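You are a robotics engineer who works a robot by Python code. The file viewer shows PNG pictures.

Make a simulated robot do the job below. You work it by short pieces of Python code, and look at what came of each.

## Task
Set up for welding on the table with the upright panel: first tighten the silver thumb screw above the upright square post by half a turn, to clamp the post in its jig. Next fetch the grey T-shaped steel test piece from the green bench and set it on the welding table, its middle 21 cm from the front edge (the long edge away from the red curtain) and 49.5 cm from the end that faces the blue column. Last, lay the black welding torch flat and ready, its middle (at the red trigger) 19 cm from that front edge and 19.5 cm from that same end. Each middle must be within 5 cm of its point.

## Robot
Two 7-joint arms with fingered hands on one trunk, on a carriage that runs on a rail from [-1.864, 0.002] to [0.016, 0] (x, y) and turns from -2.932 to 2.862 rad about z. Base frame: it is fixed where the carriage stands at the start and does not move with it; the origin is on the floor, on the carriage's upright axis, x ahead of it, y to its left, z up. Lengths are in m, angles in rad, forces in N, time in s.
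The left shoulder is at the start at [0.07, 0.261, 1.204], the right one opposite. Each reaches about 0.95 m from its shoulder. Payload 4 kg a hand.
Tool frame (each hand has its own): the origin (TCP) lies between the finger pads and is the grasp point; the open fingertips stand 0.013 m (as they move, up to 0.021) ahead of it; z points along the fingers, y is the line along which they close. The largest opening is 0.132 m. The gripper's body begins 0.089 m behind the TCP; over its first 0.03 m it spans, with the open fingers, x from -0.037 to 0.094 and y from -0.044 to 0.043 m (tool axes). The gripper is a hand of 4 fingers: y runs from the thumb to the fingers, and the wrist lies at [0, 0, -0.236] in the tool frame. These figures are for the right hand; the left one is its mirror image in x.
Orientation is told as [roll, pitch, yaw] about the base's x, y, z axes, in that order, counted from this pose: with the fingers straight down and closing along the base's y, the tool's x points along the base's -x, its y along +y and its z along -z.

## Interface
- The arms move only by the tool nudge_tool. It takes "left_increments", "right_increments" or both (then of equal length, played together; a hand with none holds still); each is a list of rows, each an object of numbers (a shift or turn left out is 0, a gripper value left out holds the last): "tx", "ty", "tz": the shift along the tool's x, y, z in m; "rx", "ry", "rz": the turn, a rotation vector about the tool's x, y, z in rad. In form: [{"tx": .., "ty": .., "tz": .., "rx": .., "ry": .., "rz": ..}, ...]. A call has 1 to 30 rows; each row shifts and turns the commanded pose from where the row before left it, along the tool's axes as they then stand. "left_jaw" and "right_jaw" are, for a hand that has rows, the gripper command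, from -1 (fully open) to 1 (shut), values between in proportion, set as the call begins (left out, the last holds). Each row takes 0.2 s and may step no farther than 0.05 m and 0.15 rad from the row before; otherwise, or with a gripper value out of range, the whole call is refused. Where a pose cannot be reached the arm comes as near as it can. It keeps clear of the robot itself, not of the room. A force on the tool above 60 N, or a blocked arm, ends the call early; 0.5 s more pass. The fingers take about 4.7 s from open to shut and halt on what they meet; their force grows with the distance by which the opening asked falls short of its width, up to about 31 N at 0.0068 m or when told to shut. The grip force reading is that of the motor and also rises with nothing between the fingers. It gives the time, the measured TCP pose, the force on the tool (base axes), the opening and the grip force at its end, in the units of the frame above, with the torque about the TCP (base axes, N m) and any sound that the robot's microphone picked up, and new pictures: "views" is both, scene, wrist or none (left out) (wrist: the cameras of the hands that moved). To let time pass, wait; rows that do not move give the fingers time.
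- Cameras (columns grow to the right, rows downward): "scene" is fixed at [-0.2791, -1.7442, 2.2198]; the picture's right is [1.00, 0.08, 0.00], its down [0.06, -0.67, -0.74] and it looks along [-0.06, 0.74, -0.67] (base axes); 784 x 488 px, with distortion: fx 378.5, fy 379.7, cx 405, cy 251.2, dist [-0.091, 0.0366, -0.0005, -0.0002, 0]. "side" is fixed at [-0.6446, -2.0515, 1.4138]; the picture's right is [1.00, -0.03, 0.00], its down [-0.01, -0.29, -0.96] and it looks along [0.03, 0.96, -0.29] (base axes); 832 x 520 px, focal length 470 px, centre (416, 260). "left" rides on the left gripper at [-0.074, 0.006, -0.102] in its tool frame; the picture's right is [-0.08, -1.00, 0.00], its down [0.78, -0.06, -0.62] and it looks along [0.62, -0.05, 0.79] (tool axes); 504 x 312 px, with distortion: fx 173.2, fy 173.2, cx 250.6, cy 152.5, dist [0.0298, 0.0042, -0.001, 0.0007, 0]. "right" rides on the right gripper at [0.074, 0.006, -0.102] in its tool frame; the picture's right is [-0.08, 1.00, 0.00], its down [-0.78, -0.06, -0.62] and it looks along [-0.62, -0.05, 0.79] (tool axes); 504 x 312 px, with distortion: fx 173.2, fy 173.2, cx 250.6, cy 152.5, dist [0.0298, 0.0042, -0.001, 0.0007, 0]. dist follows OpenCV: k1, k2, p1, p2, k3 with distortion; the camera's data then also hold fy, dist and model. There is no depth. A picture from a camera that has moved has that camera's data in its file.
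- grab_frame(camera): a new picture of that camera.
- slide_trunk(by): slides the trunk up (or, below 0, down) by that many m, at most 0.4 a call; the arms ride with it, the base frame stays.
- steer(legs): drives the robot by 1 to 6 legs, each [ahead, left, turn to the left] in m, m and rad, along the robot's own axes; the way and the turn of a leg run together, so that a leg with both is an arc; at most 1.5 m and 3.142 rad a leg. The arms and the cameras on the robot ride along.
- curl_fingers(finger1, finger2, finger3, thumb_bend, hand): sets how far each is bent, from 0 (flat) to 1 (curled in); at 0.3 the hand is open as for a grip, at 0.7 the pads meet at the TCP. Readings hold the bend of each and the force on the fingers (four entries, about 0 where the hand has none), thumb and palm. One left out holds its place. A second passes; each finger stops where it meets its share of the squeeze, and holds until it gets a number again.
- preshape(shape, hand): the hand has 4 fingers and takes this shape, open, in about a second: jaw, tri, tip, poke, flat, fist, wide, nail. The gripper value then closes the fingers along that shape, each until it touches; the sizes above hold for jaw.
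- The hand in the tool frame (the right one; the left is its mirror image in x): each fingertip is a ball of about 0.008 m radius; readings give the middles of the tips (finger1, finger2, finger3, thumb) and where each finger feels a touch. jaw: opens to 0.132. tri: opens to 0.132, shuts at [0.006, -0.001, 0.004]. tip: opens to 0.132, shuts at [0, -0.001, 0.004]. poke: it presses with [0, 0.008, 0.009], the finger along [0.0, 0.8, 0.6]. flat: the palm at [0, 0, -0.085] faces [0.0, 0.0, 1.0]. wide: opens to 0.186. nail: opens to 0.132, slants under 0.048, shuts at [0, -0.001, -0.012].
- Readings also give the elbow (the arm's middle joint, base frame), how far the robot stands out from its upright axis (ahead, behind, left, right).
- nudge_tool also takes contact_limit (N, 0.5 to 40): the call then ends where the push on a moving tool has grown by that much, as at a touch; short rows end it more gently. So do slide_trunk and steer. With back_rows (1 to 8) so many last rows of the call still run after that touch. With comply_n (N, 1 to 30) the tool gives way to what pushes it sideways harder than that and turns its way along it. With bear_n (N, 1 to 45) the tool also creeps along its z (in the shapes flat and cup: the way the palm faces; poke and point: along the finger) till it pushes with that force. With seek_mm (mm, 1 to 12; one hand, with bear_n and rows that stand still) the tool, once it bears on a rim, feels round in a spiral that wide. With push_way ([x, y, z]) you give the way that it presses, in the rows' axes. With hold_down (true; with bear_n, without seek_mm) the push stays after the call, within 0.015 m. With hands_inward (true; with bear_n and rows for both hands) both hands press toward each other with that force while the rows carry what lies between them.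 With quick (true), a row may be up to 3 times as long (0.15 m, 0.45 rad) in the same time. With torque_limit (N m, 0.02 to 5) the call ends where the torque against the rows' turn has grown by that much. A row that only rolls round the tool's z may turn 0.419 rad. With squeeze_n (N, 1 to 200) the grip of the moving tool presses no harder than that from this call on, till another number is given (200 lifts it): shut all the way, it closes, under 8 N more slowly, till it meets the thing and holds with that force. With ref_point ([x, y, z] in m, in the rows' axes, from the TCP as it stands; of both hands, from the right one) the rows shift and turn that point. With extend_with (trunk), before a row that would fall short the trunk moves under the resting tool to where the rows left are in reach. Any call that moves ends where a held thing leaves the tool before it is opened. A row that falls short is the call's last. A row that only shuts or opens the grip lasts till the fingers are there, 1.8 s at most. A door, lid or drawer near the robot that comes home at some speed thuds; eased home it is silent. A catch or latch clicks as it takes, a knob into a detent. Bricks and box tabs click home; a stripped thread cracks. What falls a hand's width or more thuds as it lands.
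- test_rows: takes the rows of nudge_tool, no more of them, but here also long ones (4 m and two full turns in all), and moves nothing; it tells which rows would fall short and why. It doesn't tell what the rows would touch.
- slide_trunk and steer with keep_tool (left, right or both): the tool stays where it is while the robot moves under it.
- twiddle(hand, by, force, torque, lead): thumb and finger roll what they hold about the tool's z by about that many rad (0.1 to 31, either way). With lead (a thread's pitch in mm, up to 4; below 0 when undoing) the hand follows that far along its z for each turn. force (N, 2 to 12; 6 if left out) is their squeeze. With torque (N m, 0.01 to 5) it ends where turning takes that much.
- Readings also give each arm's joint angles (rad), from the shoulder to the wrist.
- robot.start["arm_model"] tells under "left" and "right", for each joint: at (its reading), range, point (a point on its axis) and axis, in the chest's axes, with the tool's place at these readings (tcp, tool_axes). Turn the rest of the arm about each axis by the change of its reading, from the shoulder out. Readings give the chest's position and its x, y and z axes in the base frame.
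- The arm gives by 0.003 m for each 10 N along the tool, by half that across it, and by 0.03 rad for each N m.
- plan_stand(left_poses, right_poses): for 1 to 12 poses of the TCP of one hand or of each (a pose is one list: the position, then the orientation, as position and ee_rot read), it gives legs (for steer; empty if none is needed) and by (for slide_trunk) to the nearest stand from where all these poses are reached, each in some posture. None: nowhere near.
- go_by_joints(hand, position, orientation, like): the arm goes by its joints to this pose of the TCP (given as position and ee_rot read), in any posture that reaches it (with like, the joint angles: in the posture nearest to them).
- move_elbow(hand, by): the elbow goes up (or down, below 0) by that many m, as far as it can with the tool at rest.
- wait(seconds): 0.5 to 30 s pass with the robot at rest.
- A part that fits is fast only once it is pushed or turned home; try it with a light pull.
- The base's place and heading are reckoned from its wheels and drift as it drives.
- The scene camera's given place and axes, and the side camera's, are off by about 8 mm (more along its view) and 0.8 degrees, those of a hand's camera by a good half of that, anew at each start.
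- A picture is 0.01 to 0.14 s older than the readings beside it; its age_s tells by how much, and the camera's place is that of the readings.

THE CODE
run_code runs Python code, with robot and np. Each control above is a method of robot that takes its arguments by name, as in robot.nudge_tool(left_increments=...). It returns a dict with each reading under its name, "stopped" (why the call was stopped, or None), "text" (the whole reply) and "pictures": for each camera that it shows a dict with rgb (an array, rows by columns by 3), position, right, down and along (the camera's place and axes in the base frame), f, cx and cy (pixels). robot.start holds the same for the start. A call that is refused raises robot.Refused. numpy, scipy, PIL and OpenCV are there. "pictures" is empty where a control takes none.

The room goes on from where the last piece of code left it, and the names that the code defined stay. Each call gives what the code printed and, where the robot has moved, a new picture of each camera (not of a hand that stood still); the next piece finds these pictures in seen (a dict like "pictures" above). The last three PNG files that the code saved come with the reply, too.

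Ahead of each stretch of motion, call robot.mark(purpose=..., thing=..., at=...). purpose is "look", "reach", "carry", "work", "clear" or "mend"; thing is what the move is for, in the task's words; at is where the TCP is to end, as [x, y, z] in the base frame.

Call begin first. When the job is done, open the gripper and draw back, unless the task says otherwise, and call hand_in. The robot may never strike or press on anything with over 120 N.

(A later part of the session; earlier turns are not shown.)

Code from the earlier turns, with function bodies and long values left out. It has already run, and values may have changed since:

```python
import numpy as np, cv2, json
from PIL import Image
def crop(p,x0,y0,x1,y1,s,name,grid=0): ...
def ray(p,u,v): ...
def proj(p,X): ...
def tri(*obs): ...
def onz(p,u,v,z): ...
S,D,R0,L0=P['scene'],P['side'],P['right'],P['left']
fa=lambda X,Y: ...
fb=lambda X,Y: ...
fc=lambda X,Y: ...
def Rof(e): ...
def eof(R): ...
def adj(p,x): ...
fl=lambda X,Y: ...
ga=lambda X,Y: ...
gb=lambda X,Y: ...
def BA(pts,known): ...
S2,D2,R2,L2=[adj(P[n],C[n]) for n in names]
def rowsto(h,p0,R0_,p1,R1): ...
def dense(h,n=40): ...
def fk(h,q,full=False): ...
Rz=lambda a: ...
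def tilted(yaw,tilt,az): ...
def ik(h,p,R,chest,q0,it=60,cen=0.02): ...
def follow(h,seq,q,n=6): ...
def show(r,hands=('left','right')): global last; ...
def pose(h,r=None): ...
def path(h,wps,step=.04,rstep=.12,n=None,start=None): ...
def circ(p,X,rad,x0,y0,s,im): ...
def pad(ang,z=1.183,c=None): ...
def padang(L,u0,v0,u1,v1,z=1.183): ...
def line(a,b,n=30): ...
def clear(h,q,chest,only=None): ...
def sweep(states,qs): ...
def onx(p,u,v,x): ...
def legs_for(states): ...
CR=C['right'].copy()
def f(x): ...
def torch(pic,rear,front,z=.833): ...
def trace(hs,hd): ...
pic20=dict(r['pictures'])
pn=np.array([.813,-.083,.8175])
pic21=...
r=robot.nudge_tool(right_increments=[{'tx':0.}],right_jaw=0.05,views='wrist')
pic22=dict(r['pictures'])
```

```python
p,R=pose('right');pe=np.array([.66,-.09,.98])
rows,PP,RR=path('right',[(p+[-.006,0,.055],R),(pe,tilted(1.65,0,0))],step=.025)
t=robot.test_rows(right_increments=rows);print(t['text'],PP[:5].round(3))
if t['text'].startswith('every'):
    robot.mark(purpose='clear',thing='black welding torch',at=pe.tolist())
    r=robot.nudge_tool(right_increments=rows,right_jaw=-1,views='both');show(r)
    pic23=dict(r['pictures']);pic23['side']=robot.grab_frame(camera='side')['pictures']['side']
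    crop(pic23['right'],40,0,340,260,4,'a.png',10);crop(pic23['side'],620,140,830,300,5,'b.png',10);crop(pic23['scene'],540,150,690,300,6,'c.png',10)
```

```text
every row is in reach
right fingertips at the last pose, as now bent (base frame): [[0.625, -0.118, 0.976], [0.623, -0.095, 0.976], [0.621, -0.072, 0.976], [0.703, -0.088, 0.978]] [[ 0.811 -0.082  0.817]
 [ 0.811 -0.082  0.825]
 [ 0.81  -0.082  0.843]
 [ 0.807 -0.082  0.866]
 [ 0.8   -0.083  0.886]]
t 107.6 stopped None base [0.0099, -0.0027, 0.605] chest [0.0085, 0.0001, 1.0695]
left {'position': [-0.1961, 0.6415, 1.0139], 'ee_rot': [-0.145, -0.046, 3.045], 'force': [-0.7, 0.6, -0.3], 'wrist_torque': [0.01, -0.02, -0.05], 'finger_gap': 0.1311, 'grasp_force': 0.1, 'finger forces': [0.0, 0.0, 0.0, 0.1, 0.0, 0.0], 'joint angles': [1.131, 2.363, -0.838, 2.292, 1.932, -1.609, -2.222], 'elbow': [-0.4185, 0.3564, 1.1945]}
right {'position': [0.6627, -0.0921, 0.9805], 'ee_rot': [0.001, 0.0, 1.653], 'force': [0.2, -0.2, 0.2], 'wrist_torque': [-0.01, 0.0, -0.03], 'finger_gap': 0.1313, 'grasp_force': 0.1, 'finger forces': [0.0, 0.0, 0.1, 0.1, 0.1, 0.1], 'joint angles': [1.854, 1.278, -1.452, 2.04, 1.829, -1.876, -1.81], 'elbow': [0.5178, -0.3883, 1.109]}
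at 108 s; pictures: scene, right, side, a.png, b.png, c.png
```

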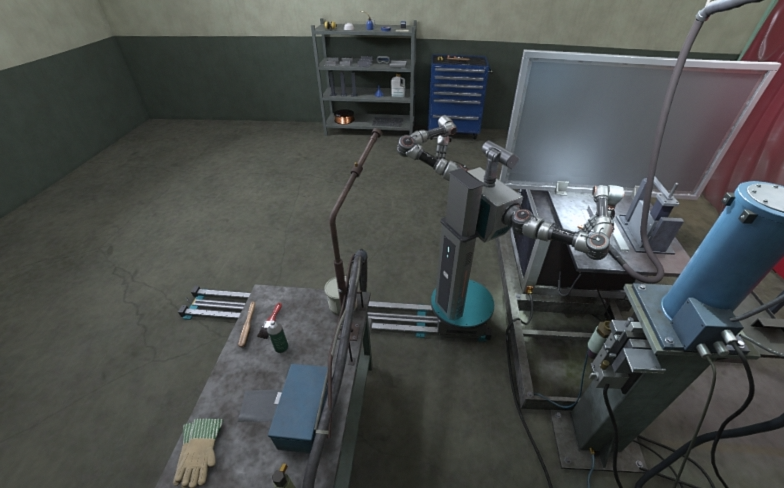

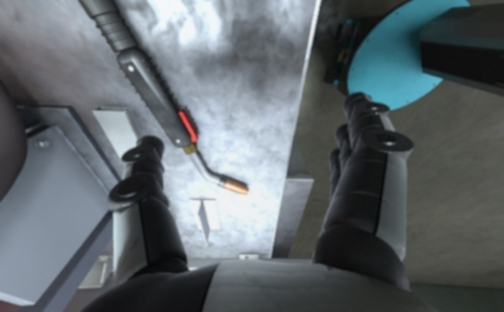

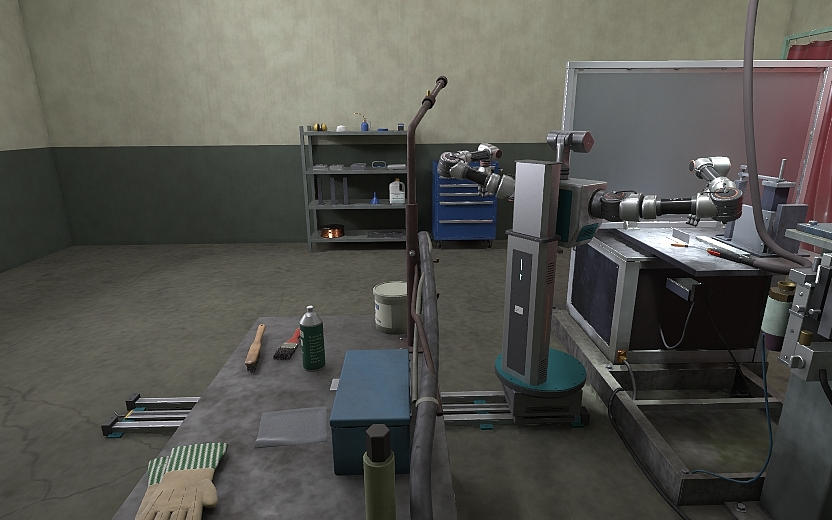

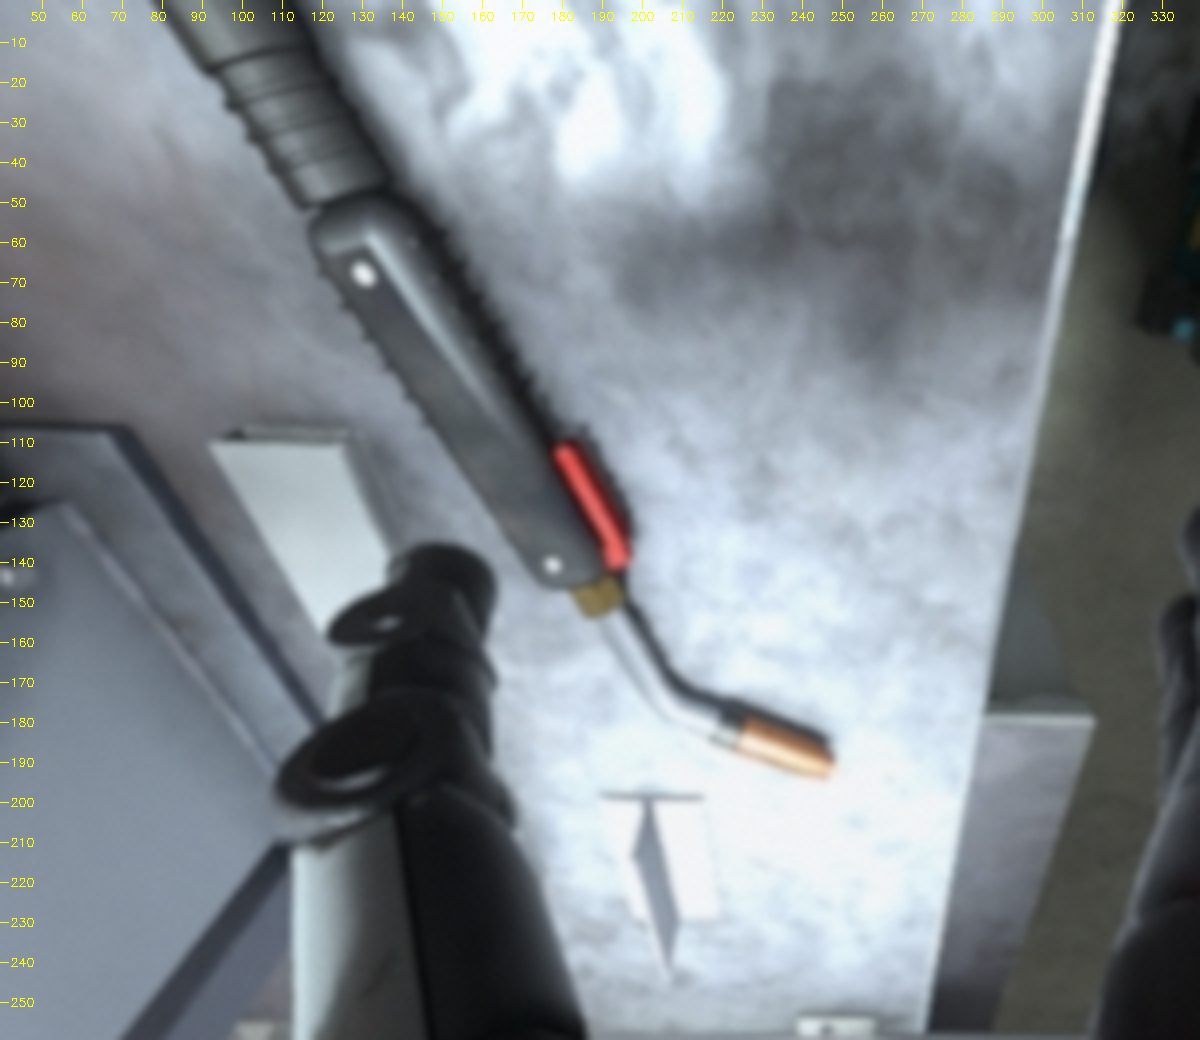

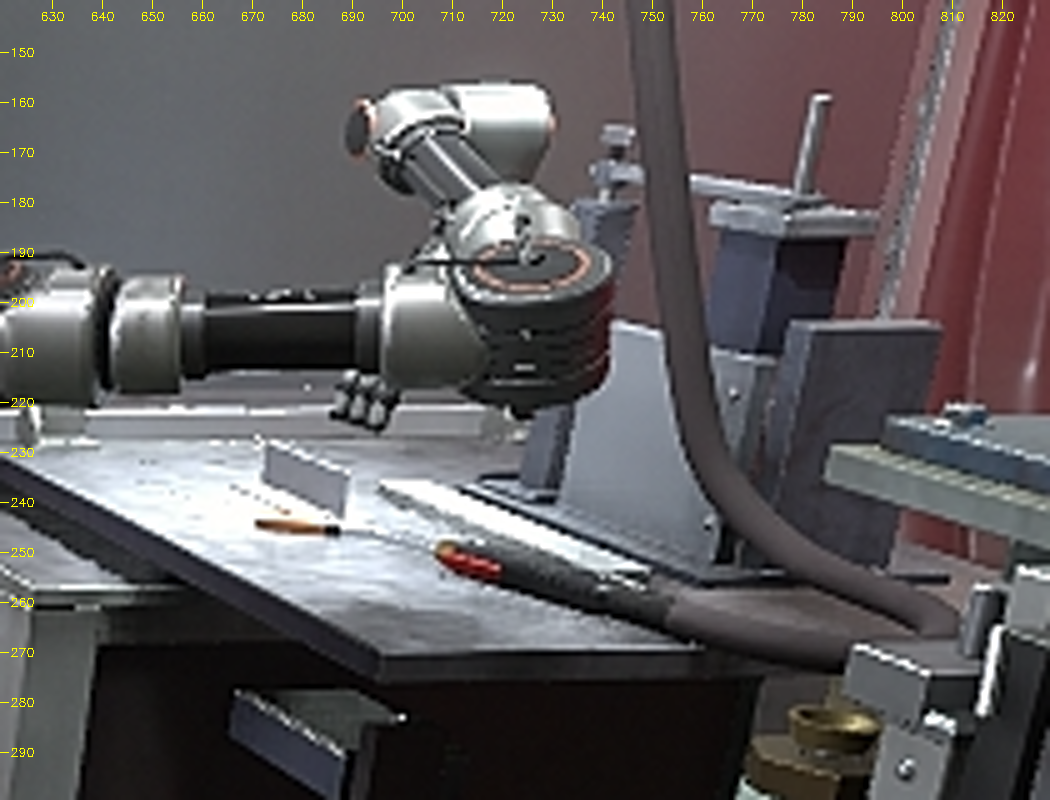

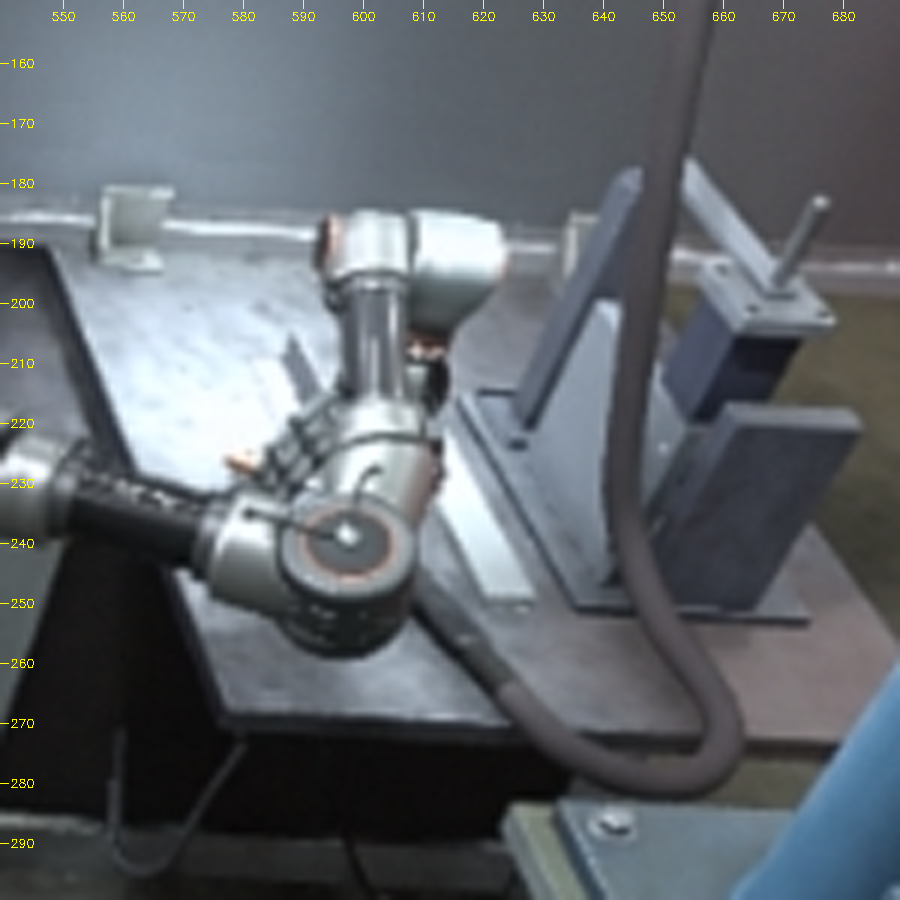

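```python
c=adj(pic23['right'],CR);torch(pic23['right'],(130,67.7),(177.5,140.7))
ex=np.mean([onz(c,u,v,.799)[0] for u,v in[(320,0),(300,95),(285,178)]]);ey=-.204;print('edge x',ex)
tg=onz(c,188,126,.82);print('trigger',tg,tg[0]-ex,tg[1]-ey)
tm=(onz(c,198,213.5,.849)+onz(c,207,244,.849))/2;print('T',tm,tm[0]-ex,tm[1]-ey)
ts=(onz(S2,588,205,.849)+onz(S2,595,218,.849))/2;cs=onz(S2,576.7,268.2,.799);print('T by scene',ts-cs)
a=np.asarray(D['rgb']).astype(float);b=np.asarray(pic23['side']['rgb']).astype(float)
Image.fromarray(np.clip(np.abs(a-b)*3,0,255).astype(np.uint8)).save('a.png')
```

```text
rivets [ 0.8179 -0.1079  0.833 ] [0.7856 0.0072 0.833 ] len 0.1195 yaw 1.844 middle [ 0.778 -0.009  0.833] trigger [ 0.768 -0.016  0.833]
edge x 0.5759
trigger [ 0.7664 -0.0149  0.82  ] 0.1905 0.1891
T [0.7809 0.2814 0.849 ] 0.20499999999999996 0.48539999999999994
T by scene [0.209  0.4854 0.05  ]
at 108 s; pictures: a.png
```

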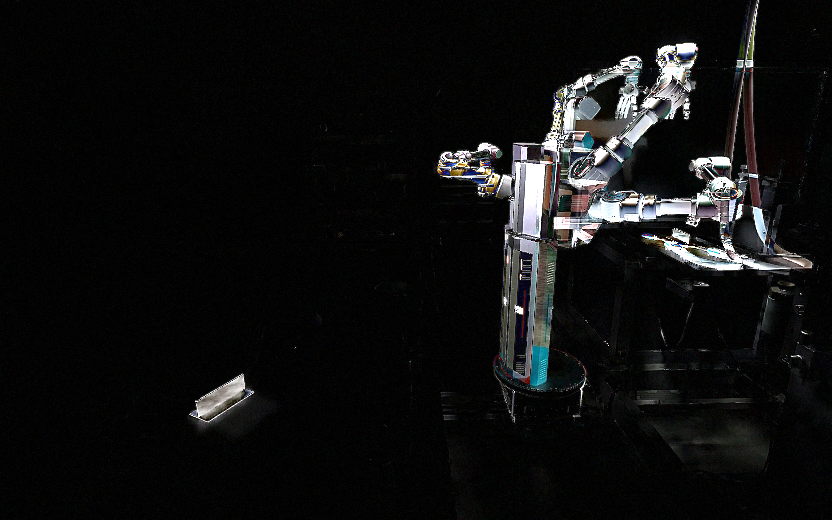

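Request:
hand_in()

```text
Handed in.
```

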